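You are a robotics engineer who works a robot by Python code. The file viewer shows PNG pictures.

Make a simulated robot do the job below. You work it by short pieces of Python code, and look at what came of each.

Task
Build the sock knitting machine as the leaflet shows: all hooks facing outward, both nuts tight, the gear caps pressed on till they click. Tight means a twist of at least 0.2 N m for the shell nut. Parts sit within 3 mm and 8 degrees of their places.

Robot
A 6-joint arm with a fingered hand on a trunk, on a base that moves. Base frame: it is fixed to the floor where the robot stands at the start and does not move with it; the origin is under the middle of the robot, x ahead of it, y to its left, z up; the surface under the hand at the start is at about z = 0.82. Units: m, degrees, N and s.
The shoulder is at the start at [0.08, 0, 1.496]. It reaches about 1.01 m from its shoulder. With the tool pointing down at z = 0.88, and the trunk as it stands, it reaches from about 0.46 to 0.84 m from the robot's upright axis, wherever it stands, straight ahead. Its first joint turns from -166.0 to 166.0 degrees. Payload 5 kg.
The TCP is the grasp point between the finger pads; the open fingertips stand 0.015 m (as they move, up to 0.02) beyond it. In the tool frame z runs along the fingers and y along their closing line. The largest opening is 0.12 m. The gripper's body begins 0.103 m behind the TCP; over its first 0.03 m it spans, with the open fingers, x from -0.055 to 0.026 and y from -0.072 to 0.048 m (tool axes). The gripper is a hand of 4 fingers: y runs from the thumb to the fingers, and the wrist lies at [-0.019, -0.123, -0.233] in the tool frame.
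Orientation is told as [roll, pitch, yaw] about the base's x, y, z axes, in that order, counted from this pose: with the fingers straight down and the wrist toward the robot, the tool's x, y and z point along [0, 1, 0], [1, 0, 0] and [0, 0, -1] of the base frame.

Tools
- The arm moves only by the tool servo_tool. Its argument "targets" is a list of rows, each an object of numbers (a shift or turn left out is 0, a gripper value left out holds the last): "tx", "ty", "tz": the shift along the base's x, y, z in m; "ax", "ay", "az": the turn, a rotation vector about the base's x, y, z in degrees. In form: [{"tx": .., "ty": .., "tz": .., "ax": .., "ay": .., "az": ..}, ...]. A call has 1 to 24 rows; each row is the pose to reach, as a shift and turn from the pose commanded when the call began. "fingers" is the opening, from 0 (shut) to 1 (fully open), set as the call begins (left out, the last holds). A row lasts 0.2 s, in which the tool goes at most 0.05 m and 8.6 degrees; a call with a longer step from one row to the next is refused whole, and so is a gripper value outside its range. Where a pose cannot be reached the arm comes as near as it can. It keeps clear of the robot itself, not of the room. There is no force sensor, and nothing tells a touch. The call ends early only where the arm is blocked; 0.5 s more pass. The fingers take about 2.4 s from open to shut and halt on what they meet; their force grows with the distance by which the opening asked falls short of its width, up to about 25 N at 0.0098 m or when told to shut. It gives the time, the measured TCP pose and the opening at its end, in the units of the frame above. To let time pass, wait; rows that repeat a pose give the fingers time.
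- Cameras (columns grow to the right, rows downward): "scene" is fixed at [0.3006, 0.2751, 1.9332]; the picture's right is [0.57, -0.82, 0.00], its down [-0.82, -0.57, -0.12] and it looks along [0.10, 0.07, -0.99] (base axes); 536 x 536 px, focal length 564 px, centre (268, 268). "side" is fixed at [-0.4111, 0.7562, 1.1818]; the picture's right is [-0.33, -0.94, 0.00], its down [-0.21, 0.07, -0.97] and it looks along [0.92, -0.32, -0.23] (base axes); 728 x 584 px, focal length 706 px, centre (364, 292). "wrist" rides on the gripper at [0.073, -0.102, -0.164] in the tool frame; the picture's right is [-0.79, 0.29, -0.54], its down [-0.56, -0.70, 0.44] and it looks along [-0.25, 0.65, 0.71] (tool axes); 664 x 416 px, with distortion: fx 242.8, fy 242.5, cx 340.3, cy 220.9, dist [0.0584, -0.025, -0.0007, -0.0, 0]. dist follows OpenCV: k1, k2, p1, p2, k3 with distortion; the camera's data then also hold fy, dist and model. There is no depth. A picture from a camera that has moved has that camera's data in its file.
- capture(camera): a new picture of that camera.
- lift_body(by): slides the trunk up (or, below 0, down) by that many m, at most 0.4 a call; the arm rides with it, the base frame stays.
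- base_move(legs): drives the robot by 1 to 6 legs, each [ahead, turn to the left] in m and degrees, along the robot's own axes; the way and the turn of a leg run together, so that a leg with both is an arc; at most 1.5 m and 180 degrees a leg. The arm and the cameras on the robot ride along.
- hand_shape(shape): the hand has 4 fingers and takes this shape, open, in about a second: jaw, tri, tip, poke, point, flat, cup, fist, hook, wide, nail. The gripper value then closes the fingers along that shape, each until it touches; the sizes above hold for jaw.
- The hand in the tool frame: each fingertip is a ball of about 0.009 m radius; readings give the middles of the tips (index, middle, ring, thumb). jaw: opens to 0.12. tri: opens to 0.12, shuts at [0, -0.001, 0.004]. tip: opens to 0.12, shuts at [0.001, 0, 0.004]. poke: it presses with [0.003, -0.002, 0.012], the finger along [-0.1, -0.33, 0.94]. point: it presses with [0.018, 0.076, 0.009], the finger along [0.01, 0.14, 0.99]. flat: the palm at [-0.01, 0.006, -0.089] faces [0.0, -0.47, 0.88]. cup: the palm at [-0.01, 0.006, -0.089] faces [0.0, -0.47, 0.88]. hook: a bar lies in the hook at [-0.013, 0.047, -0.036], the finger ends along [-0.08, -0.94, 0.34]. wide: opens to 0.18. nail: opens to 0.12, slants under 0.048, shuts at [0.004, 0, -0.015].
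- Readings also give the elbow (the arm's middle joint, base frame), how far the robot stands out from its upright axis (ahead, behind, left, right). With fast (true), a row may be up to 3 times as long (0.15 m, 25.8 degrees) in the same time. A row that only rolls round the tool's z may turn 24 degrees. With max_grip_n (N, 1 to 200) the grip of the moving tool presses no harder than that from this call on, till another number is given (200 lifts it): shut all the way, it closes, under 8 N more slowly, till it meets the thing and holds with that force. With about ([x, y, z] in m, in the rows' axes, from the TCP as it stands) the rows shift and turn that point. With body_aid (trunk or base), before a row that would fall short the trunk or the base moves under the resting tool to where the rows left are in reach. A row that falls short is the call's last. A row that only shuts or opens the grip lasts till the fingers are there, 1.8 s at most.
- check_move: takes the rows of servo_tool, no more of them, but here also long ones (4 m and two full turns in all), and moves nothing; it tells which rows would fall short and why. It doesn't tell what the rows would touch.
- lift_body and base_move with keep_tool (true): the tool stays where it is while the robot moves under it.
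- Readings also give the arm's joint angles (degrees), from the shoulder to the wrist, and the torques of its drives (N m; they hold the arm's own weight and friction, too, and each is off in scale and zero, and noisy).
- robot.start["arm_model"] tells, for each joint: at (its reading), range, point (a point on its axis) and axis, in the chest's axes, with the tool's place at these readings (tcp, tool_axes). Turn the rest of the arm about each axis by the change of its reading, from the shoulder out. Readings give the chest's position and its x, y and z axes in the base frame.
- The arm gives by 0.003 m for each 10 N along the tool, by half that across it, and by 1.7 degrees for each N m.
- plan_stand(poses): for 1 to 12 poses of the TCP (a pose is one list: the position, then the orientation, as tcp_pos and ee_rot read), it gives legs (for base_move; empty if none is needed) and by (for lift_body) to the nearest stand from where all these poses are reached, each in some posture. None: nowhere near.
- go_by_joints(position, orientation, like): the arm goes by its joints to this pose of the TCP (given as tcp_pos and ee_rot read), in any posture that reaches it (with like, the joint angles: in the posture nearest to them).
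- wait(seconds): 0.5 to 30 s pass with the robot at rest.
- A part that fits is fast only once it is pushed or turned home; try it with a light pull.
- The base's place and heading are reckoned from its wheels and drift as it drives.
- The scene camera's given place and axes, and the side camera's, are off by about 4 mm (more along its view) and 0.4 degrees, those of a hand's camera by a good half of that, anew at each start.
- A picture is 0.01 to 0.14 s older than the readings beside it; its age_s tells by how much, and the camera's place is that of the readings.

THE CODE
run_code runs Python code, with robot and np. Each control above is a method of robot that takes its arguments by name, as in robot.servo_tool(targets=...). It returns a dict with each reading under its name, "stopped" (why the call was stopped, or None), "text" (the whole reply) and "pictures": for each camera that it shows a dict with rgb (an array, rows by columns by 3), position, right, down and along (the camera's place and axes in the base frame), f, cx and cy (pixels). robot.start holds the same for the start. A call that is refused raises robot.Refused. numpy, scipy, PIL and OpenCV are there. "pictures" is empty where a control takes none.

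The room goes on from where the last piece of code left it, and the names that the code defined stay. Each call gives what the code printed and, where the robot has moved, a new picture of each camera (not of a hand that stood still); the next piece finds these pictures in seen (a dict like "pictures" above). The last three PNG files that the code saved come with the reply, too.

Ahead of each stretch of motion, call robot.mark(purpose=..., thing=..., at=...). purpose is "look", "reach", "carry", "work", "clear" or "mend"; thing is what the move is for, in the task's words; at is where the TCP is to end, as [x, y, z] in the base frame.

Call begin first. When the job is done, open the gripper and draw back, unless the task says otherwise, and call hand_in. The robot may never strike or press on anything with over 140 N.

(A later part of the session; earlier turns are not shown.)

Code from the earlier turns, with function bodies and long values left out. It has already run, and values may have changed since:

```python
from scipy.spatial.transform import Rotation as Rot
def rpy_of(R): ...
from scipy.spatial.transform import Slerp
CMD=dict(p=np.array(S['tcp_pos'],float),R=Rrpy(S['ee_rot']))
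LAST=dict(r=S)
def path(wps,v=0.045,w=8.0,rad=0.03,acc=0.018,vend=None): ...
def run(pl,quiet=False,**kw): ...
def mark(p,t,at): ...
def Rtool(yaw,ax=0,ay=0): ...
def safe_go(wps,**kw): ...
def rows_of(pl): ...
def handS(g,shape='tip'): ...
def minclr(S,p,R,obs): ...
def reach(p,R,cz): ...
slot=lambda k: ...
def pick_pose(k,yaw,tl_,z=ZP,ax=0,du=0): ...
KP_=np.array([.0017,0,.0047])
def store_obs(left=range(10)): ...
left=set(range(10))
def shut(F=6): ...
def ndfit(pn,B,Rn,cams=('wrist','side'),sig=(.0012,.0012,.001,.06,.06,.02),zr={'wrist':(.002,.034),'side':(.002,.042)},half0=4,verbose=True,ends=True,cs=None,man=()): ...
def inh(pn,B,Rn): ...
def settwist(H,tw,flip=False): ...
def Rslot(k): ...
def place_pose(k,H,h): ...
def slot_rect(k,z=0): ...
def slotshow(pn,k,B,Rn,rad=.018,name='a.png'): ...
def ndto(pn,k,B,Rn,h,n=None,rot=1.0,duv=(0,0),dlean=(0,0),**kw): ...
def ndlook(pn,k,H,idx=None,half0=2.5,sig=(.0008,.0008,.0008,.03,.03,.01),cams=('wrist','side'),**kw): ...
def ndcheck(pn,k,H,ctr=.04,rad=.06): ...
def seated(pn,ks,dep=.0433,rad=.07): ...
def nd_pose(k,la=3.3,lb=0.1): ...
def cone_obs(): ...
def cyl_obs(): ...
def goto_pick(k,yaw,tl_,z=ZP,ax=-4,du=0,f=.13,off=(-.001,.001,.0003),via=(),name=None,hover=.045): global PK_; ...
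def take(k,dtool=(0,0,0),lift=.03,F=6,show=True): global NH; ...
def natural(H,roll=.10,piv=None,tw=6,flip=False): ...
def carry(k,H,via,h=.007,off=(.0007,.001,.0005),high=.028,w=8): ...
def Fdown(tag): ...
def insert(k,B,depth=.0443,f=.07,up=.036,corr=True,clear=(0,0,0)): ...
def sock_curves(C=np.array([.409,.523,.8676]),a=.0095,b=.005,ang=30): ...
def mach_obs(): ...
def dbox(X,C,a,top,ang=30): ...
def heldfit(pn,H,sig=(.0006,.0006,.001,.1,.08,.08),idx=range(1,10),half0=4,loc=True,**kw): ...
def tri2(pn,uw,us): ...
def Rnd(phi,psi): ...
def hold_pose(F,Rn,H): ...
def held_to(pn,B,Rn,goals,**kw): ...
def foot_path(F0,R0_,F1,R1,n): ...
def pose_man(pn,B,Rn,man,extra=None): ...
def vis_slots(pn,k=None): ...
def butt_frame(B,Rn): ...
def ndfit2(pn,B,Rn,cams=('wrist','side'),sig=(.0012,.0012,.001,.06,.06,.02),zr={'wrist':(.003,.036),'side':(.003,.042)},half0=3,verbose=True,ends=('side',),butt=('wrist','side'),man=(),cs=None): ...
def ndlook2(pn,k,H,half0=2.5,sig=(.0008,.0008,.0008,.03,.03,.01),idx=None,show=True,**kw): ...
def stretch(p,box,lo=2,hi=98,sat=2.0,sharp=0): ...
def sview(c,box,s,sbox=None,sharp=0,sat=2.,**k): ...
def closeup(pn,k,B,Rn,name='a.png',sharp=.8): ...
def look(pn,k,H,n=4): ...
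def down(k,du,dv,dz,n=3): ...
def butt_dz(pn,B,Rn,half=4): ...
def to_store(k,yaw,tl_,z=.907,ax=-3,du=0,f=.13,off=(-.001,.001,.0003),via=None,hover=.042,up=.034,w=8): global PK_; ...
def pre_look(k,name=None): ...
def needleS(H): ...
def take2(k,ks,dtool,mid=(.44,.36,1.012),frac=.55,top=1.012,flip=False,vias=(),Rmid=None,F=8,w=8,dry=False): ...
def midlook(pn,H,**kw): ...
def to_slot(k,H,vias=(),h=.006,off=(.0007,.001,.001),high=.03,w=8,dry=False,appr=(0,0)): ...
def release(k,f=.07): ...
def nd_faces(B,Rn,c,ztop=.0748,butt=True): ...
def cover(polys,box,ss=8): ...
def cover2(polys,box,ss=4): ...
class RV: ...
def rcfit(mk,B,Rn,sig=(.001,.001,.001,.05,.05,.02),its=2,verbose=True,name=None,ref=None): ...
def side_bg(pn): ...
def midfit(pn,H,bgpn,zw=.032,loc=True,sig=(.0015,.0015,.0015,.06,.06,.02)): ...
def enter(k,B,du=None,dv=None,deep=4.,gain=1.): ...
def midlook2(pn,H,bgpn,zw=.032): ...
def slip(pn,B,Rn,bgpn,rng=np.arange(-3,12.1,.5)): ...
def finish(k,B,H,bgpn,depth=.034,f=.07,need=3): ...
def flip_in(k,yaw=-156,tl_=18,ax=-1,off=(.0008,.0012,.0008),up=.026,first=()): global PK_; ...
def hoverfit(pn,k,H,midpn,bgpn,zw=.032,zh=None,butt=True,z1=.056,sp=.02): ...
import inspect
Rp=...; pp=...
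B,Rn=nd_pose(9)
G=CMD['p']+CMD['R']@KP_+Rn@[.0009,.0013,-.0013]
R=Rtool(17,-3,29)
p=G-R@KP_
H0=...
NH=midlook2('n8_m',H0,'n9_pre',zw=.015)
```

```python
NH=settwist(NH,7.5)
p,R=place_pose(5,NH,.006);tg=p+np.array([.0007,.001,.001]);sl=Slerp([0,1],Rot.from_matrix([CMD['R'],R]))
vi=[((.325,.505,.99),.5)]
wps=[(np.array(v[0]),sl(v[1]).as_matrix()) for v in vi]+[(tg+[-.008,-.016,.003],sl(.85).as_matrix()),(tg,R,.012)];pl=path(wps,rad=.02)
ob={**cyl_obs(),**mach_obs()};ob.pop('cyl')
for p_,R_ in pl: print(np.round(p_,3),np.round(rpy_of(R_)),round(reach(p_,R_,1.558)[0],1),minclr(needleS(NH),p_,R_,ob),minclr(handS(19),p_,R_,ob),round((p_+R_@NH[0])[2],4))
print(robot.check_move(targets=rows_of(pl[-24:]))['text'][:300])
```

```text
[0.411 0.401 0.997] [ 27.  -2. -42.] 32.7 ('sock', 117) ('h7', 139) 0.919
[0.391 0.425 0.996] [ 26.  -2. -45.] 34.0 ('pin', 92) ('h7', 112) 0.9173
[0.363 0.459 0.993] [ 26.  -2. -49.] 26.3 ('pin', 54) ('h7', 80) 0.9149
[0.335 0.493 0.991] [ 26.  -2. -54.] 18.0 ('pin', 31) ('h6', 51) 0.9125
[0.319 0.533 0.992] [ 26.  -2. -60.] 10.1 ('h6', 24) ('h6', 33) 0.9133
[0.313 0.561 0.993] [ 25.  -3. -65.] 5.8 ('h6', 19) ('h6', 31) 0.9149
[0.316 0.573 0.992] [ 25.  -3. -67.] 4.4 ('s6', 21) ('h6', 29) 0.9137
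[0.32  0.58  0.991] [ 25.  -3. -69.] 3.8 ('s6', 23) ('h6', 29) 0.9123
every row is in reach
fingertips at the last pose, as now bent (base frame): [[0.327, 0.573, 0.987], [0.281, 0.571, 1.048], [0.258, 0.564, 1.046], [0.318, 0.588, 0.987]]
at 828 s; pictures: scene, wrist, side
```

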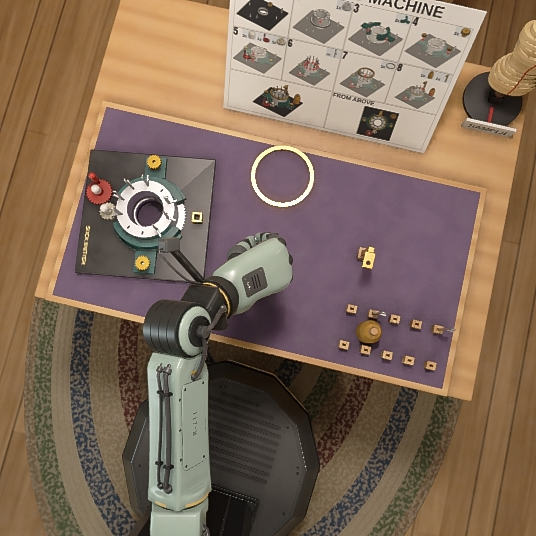

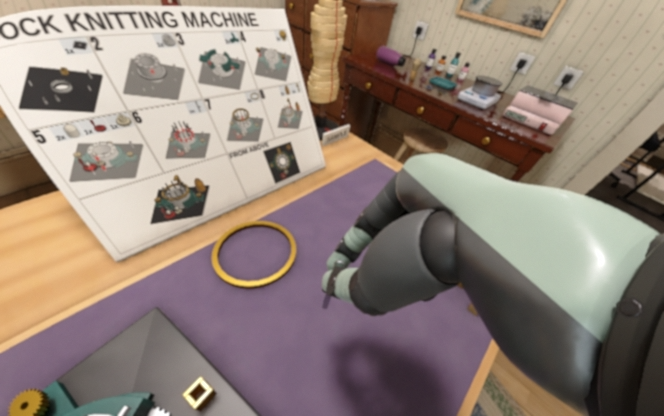

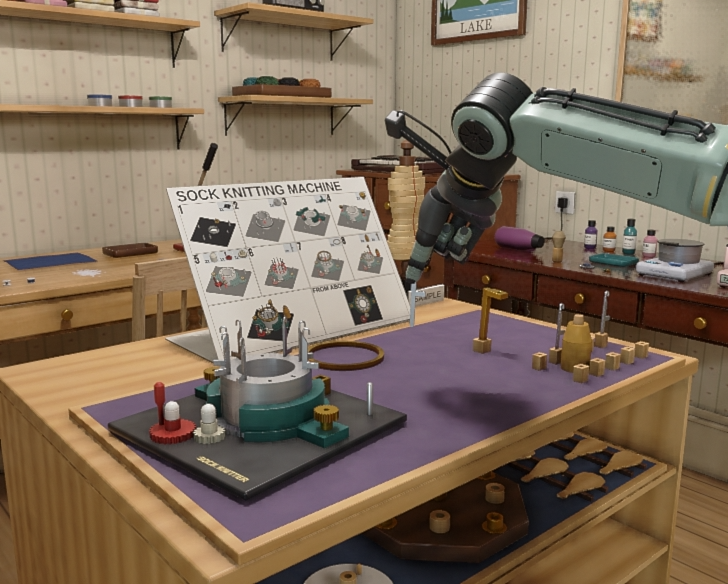

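```python
wps=[(np.array([.322,.505,.997]),sl(.5).as_matrix()),(tg+[-.009,-.016,.005],sl(.85).as_matrix()),(tg,R,.012)]
mark('carry','needle',tg);safe_go(wps,rad=.02)
B1,R1=look('n8_o',5,NH);print(np.round((B1-slot(5))@Rslot(5)*1e3,2),vis_slots('n8_o',5))
B1,R1,NH1=hoverfit('n8_o',5,NH,'n8_m','n8_m',zw=.015)
```

```text
t 829.8 tcp [0.3187, 0.5809, 0.9892] [25.1, -2.7, -69.6] err mm [-1.3  0.5 -1.5] deg [-0.04  0.02 -0.22] w 0.0002 stop None
   q [-52.4, 14.6, 0.0, 84.0, -46.0, -111.3, 134.9] tq [-0.31, 16.01, 1.42, 9.45, -1.44, -0.19, 0.11] chest [-0.0799, 0.1868, 1.5579]
true-cmd [-1.5 -0.8 -0.8] t 829.8
[ 0.64 -0.44  6.17] [4, 9]
hf [-0.4 -1.1  0.3] [ 0.9 -0.3 -0.2  0.8] foot moved [-1.02 -0.03  0.29] rms [1.1, 8.5]
in hand: foot [-29.5  -1.7  72.4] axis [ 0.415  0.033 -0.909] hook [-0.9    0.161 -0.405]
foot-slot (u,v,z) [-0.38 -0.46  6.47] lean u,v [ 0.5 -0.9] twist -0.6
at 830 s; pictures: scene, wrist, side, a.png
```

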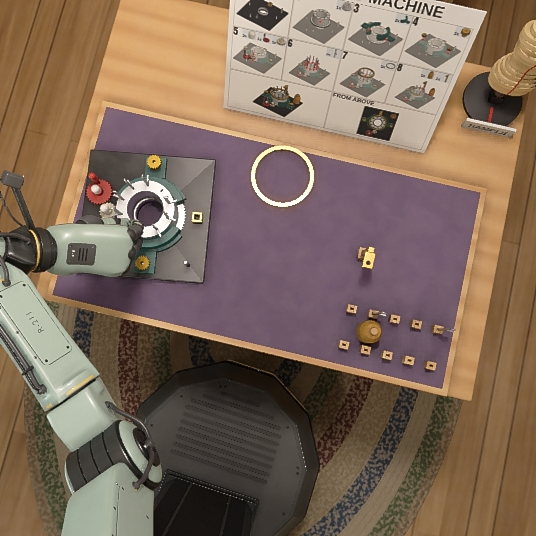

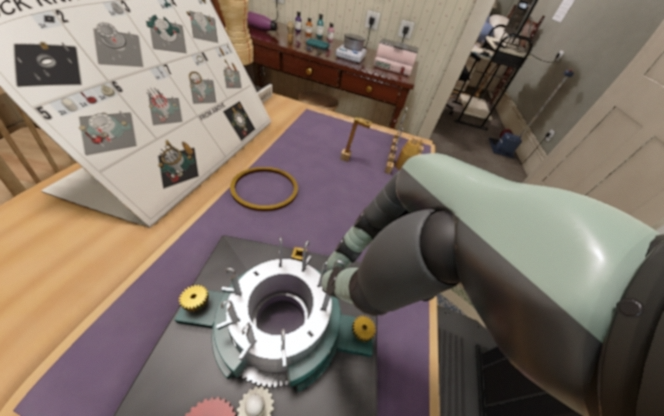

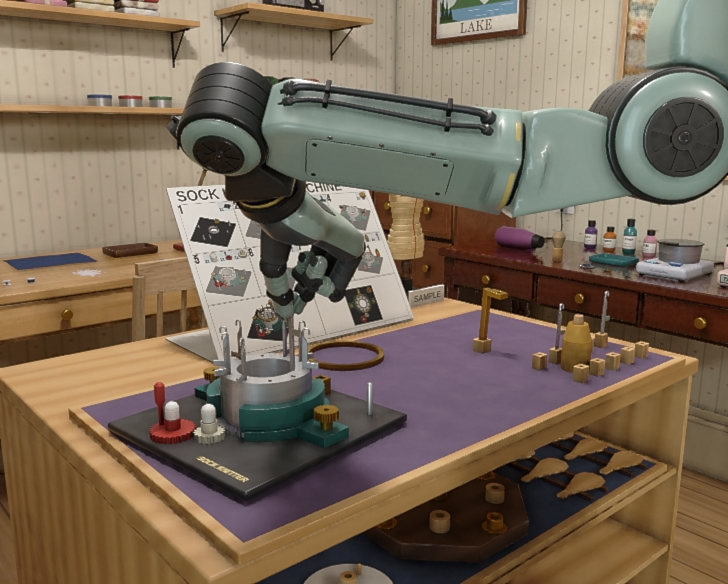

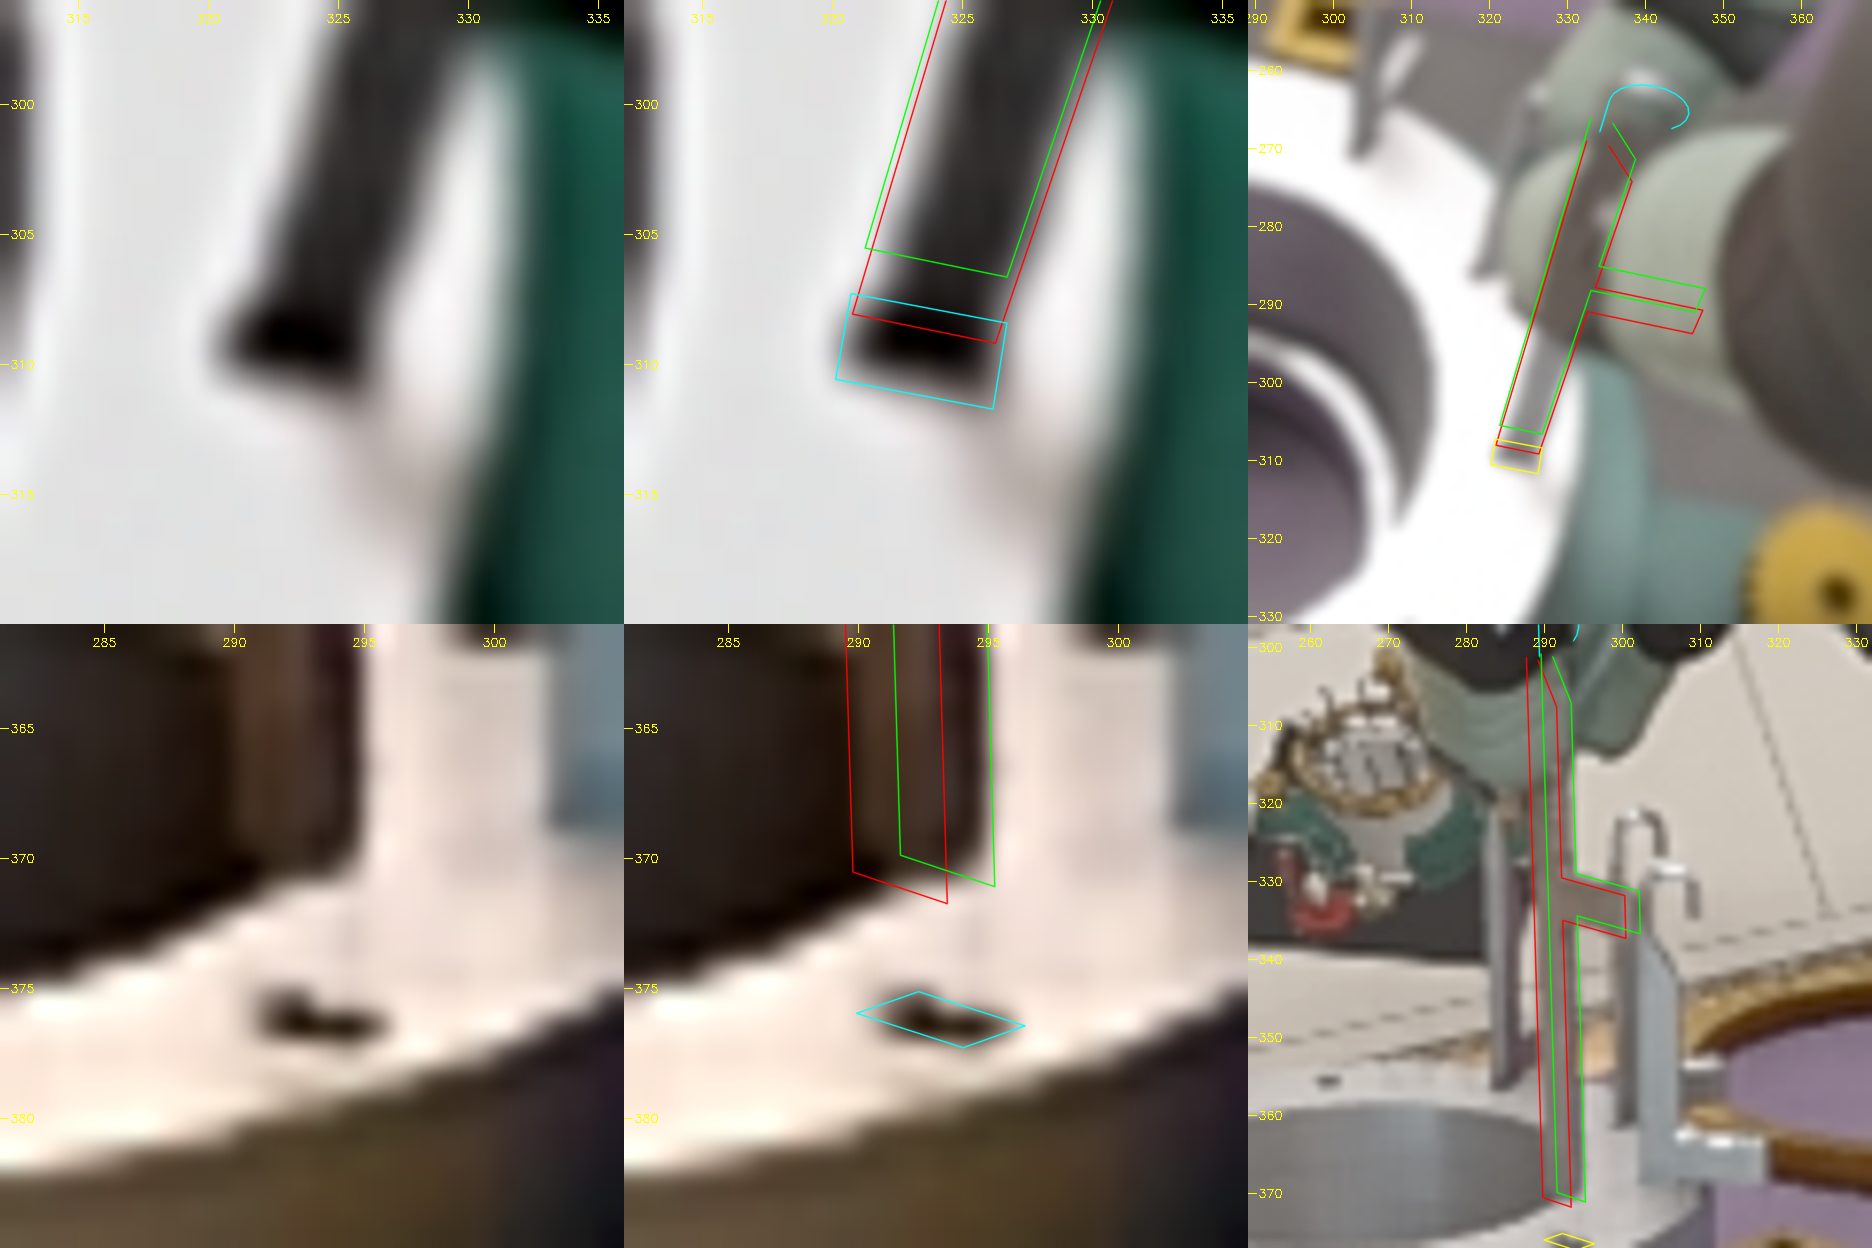

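```python
NH=NH1
ndto('n8_o',5,B1,R1,.0014,rot=0.0,duv=(-.1,.15))
B2,R2=look('n8_o2',5,NH);print(np.round((B2-slot(5))@Rslot(5)*1e3,2))
B2,R2,NH1=hoverfit('n8_o2',5,NH,'n8_m','n8_m',zw=.015)
```

```text
true-cmd [-0.1 -2.1 -1.1] t 830.4
[-0.69  1.82  1.09]
hf [ 0.1 -0.2  0.4] [ 0.  -0.7 -0.2  0.3] foot moved [ 0.58 -0.19  0.4 ] rms [1.1, 8.7]
in hand: foot [-29.9  -1.8  71.8] axis [ 0.422  0.032 -0.906] hook [-0.897  0.158 -0.412]
foot-slot (u,v,z) [-0.11  1.61  1.48] lean u,v [ 0.1 -0.8] twist -0.8
at 830 s; pictures: scene, wrist, side, a.png
```

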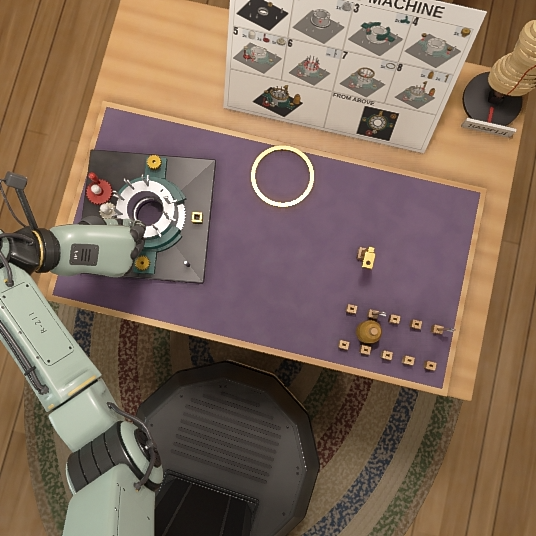

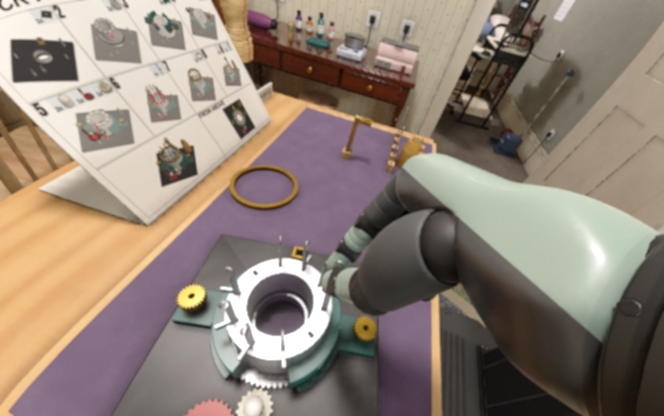

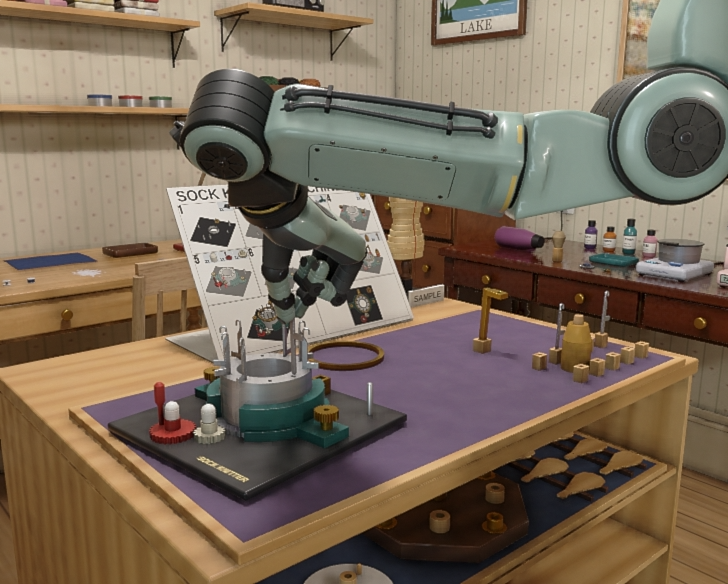

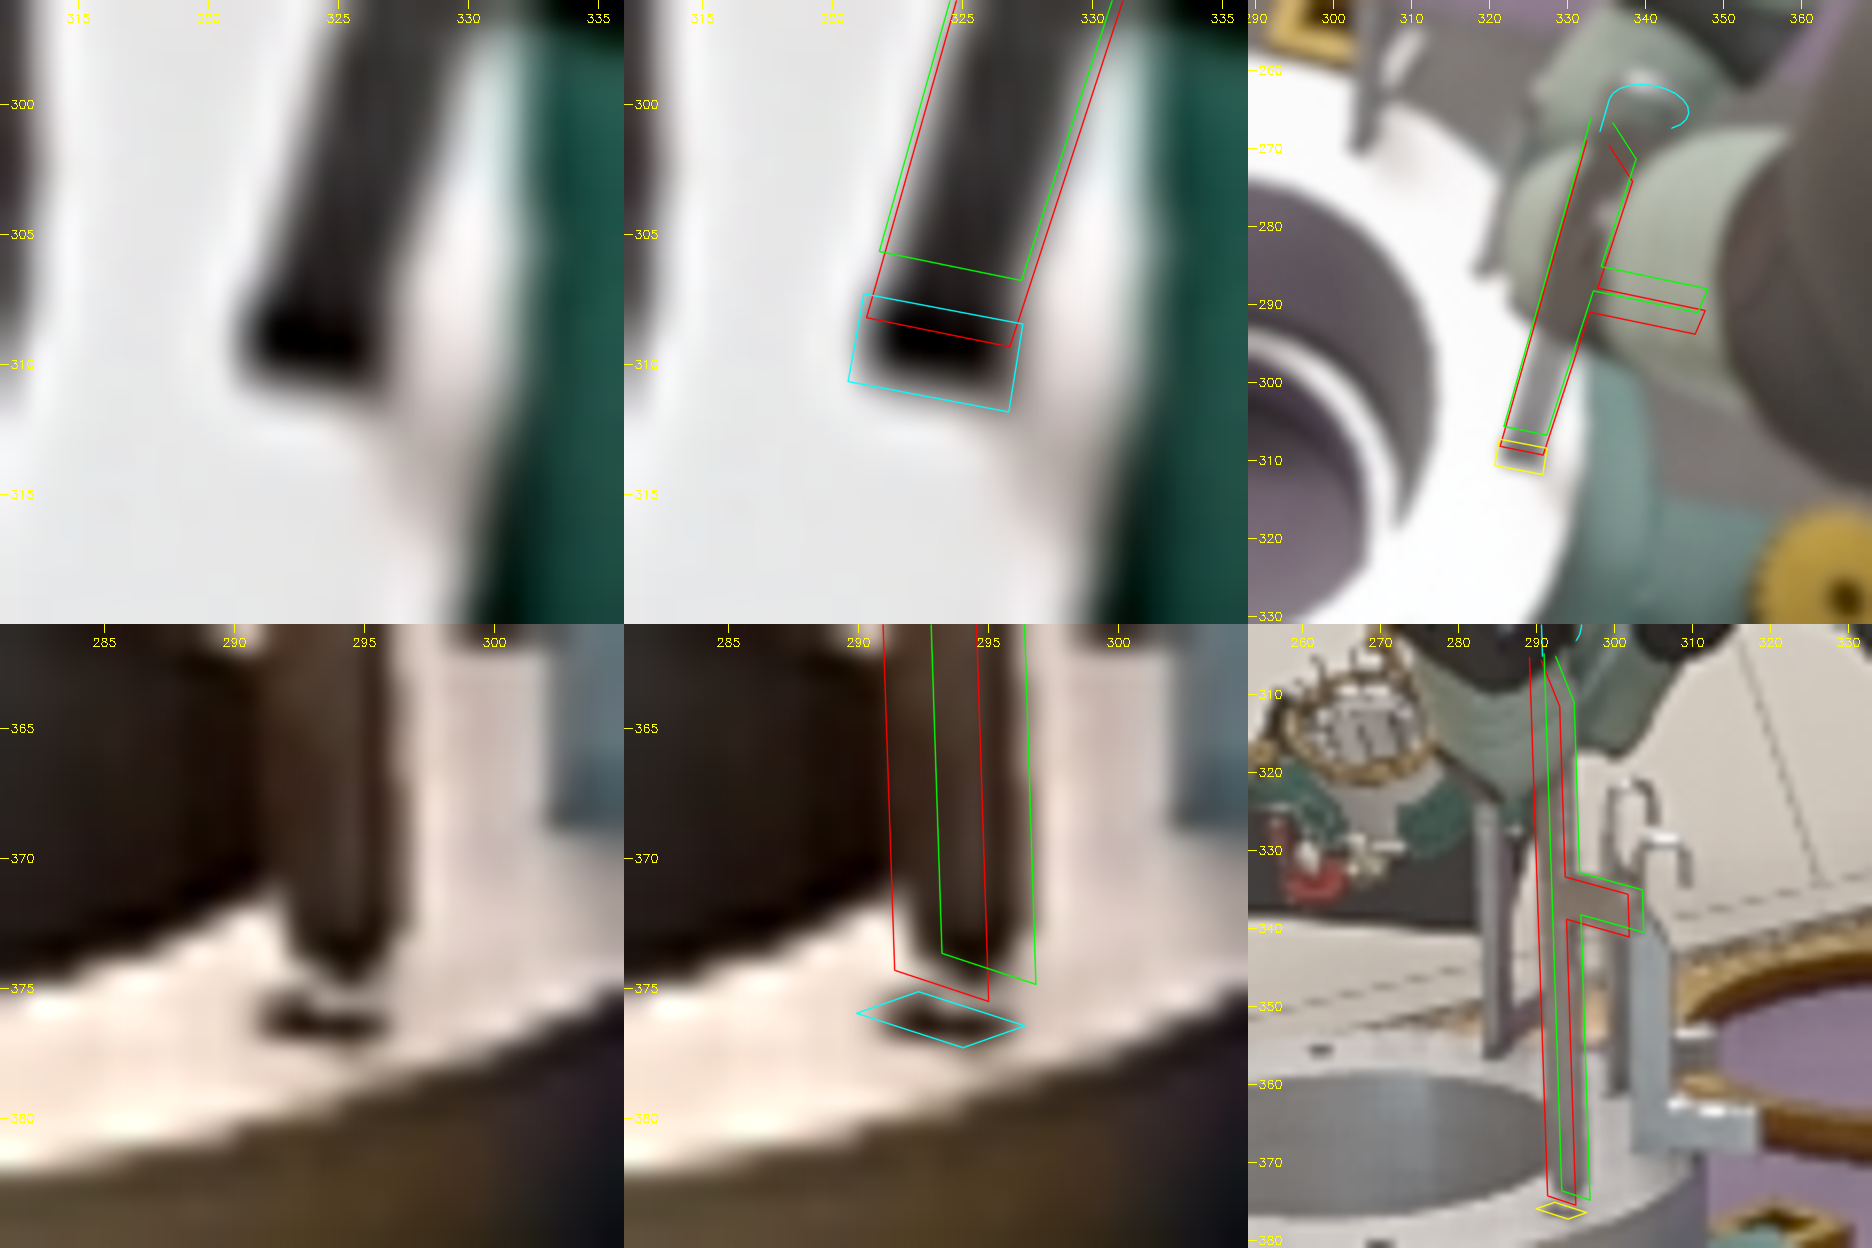

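```python
down(5,0,-.85,.2,2)
B2,R2=look('n8_o3',5,NH1);print(np.round((B2-slot(5))@Rslot(5)*1e3,2))
B2,R2,NH2=hoverfit('n8_o3',5,NH1,'n8_m','n8_m',zw=.015)
```

```text
true-cmd [-0.5 -1.5 -1. ] t 831.1
[ 0.01 -0.06  1.42]
hf [-0.  -0.1  0.2] [-0.  -0.3 -0.3  0.3] foot moved [ 0.01 -0.11  0.21] rms [1.1, 9.1]
in hand: foot [-29.8  -1.9  71.6] axis [ 0.423  0.032 -0.906] hook [-0.897  0.154 -0.413]
foot-slot (u,v,z) [ 0.03 -0.18  1.62] lean u,v [-0.1 -0.7] twist -1.0
at 831 s; pictures: scene, wrist, side, a.png
```

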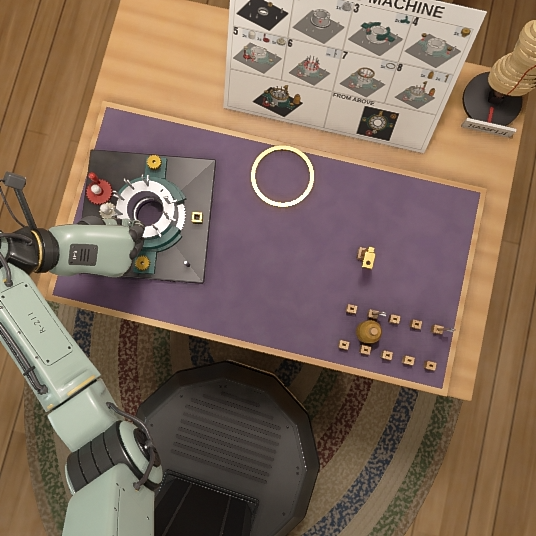

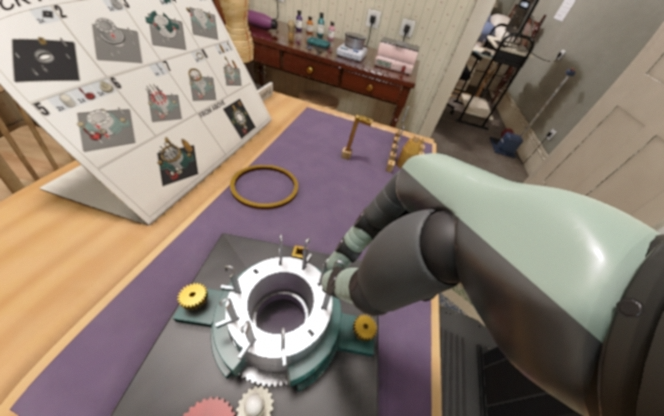

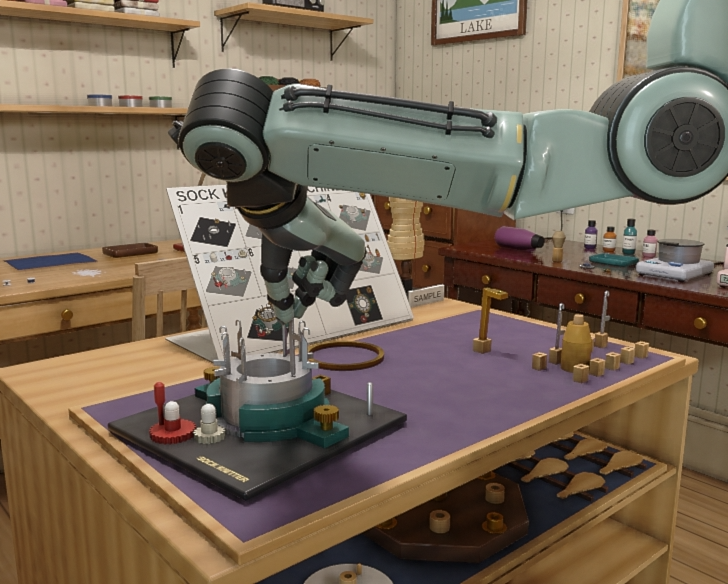

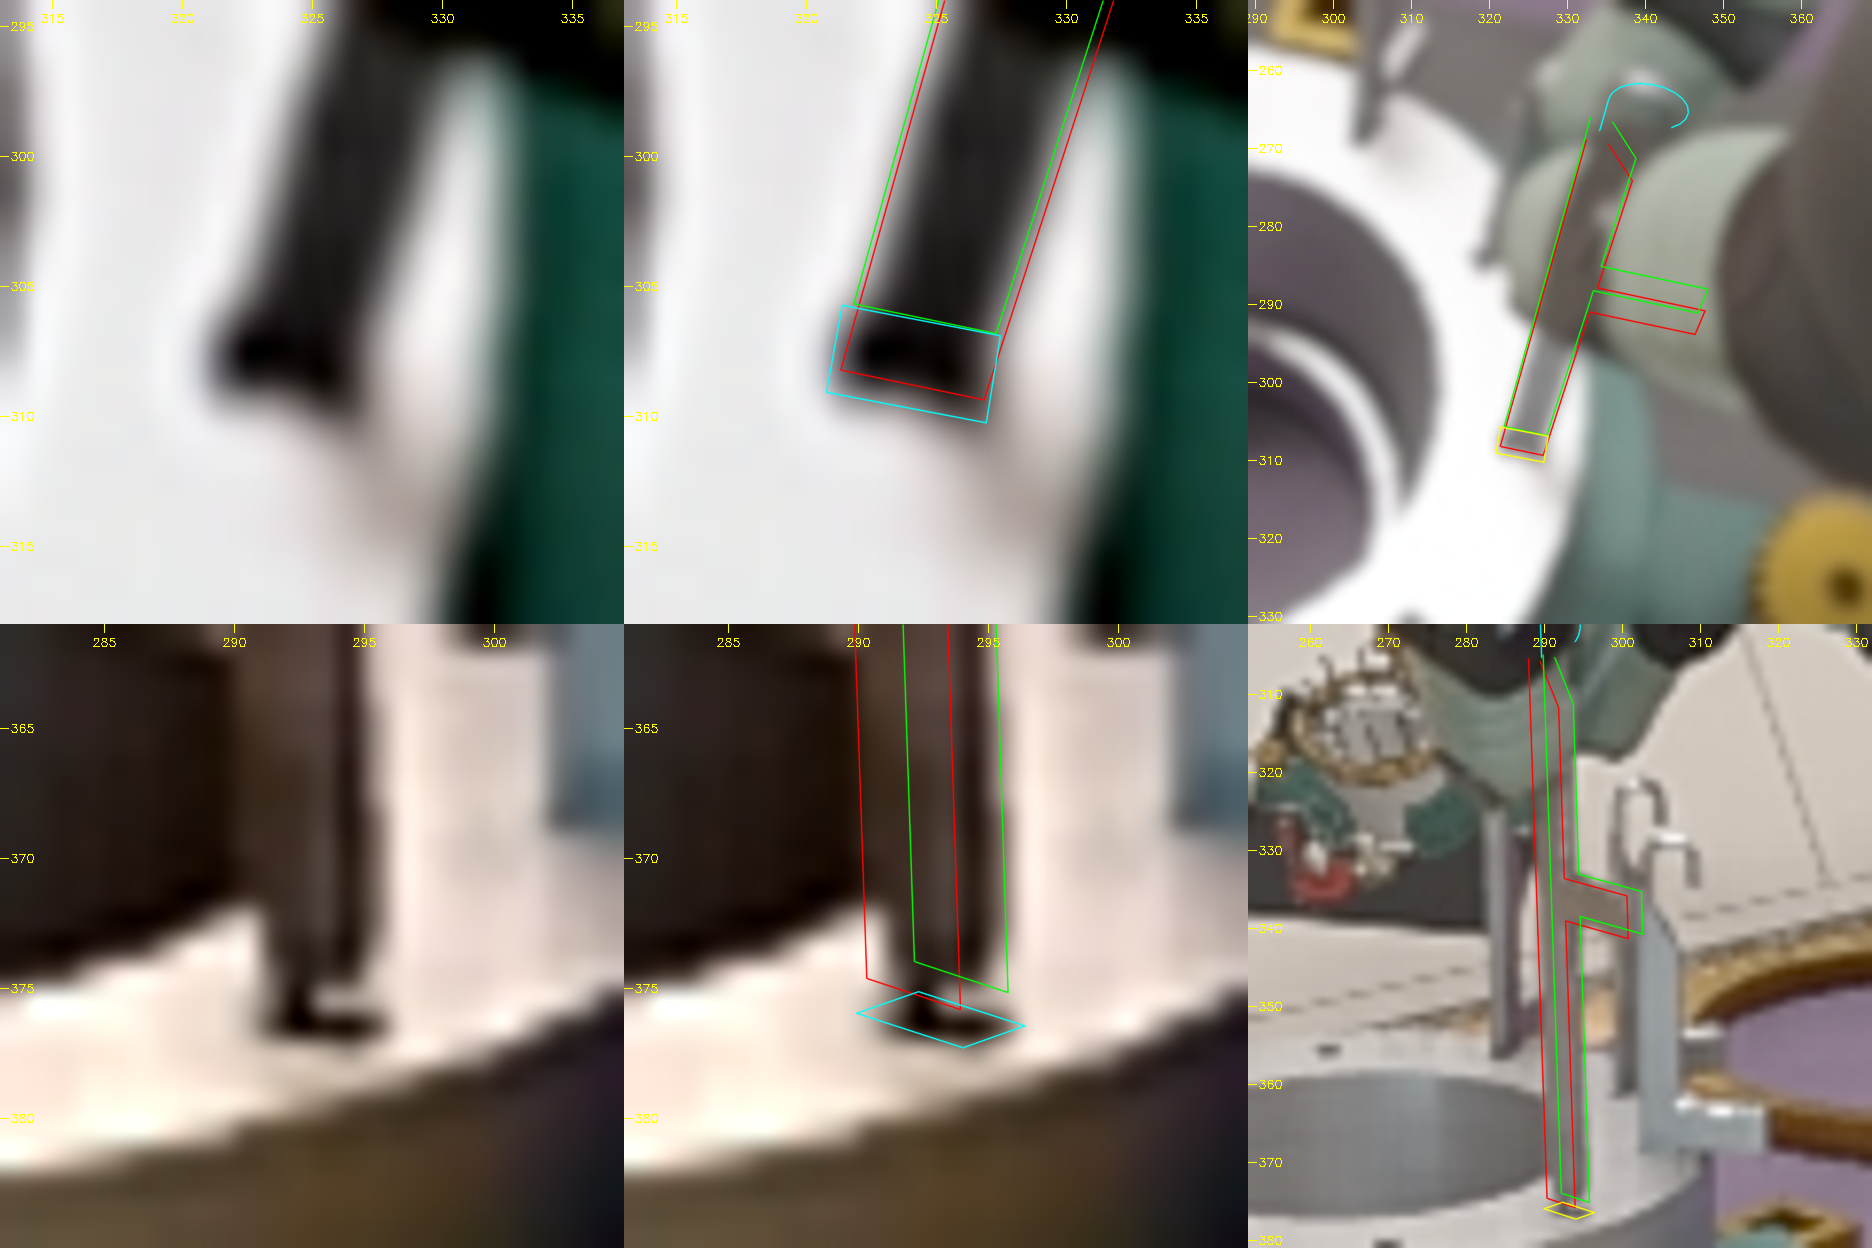

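```python
NH=NH2
F0=Fdown('before')
enter(5,B2,du=0,dv=0.05)
print('F',Fdown(''))
B3,R3=look('n8_i',5,NH,3);closeup('n8_i',5,B3,R3);print(slip('n8_i',B3,R3,'n8_m'))
```

```text
before t 831.1 yaw -70 F [-0.1 -0.2 -0.2] Tz 0.03 w 0.0002 [[1.8, 8.3, 5.7], [-0.7, -9.3, 3.2]] err [-1.7  1.2  1.4]
 t 832.2 yaw -70 F [-0.4 -0.3  0.2] Tz 0.04 w 0.0002 [[1.8, 8.3, 5.7], [-0.7, -9.3, 3.2]] err [-0.8  0.9  0.5]
F 0.34709385281174227
true-cmd [-0.2 -1.3 -1.1] t 832.2
foot-slot (u,v,z) [-0.45 -0.1  -4.14] lean u,v [-0.  -0.8] twist -1.0
(0.5, 12.4, 15.8)
at 832 s; pictures: scene, wrist, side, a.png
```

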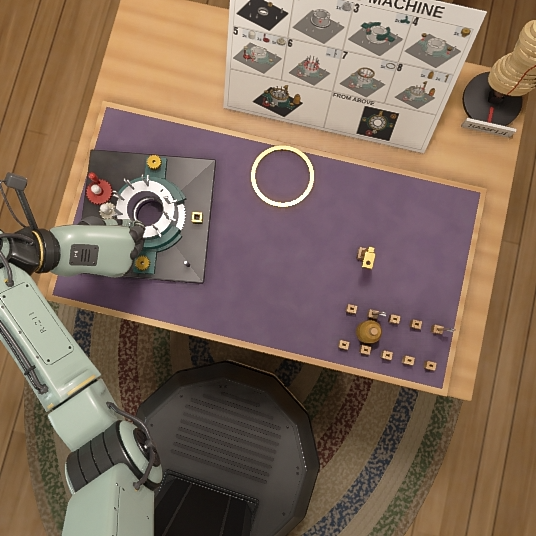

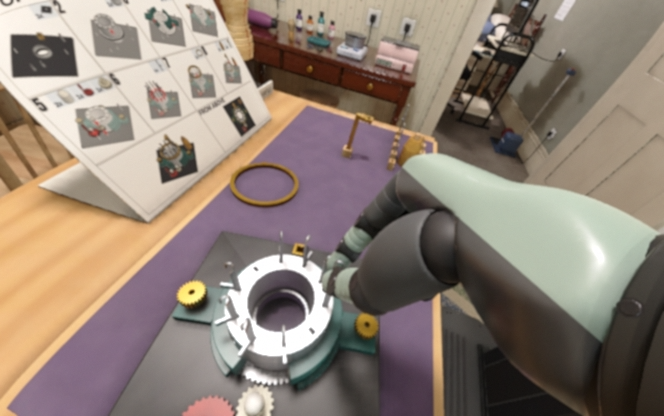

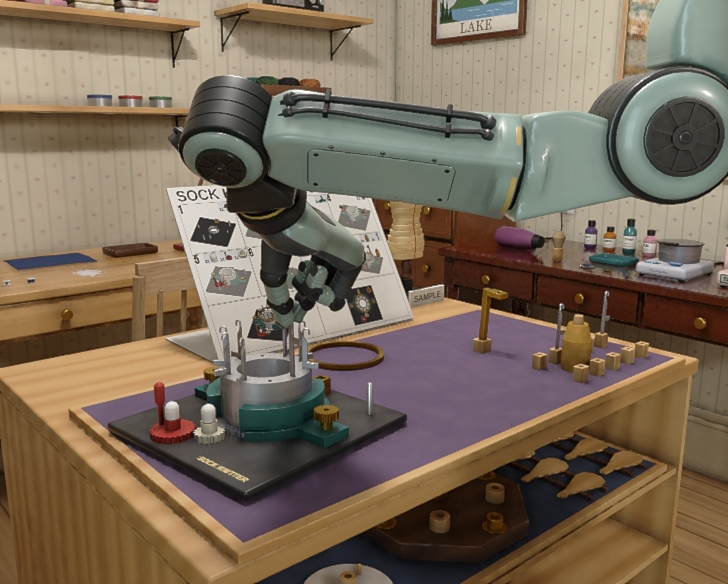

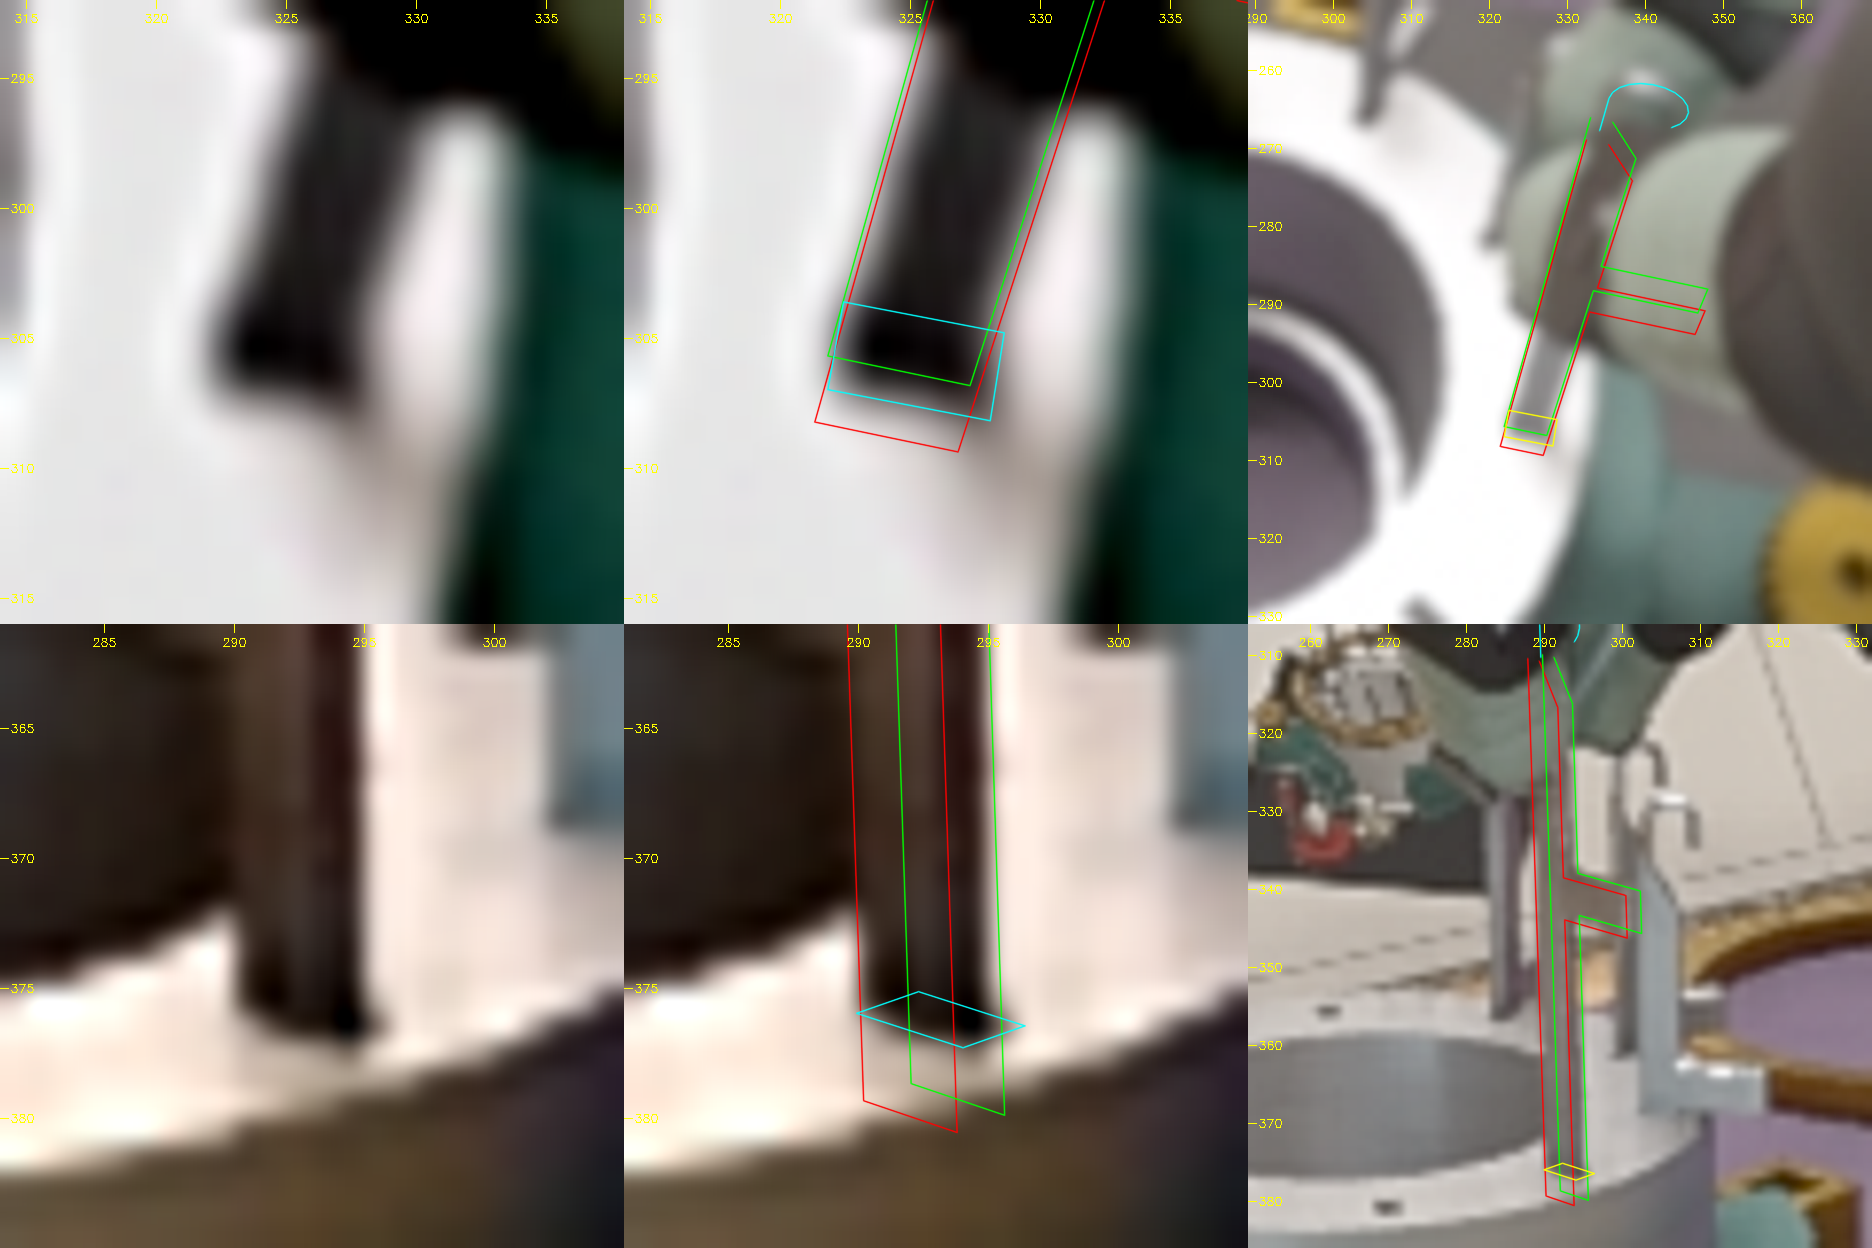

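```python
finish(5,B3,NH,'n8_m')
```

```text
depth 34 ('h6', 3)
true-cmd [-0.  -1.5 -0.9] t 833.2
[ -0.2   0.2 -33.7] (0.5, 13.8, 17.4)
at 835 s; pictures: scene, wrist, side, b.png, a.png
```

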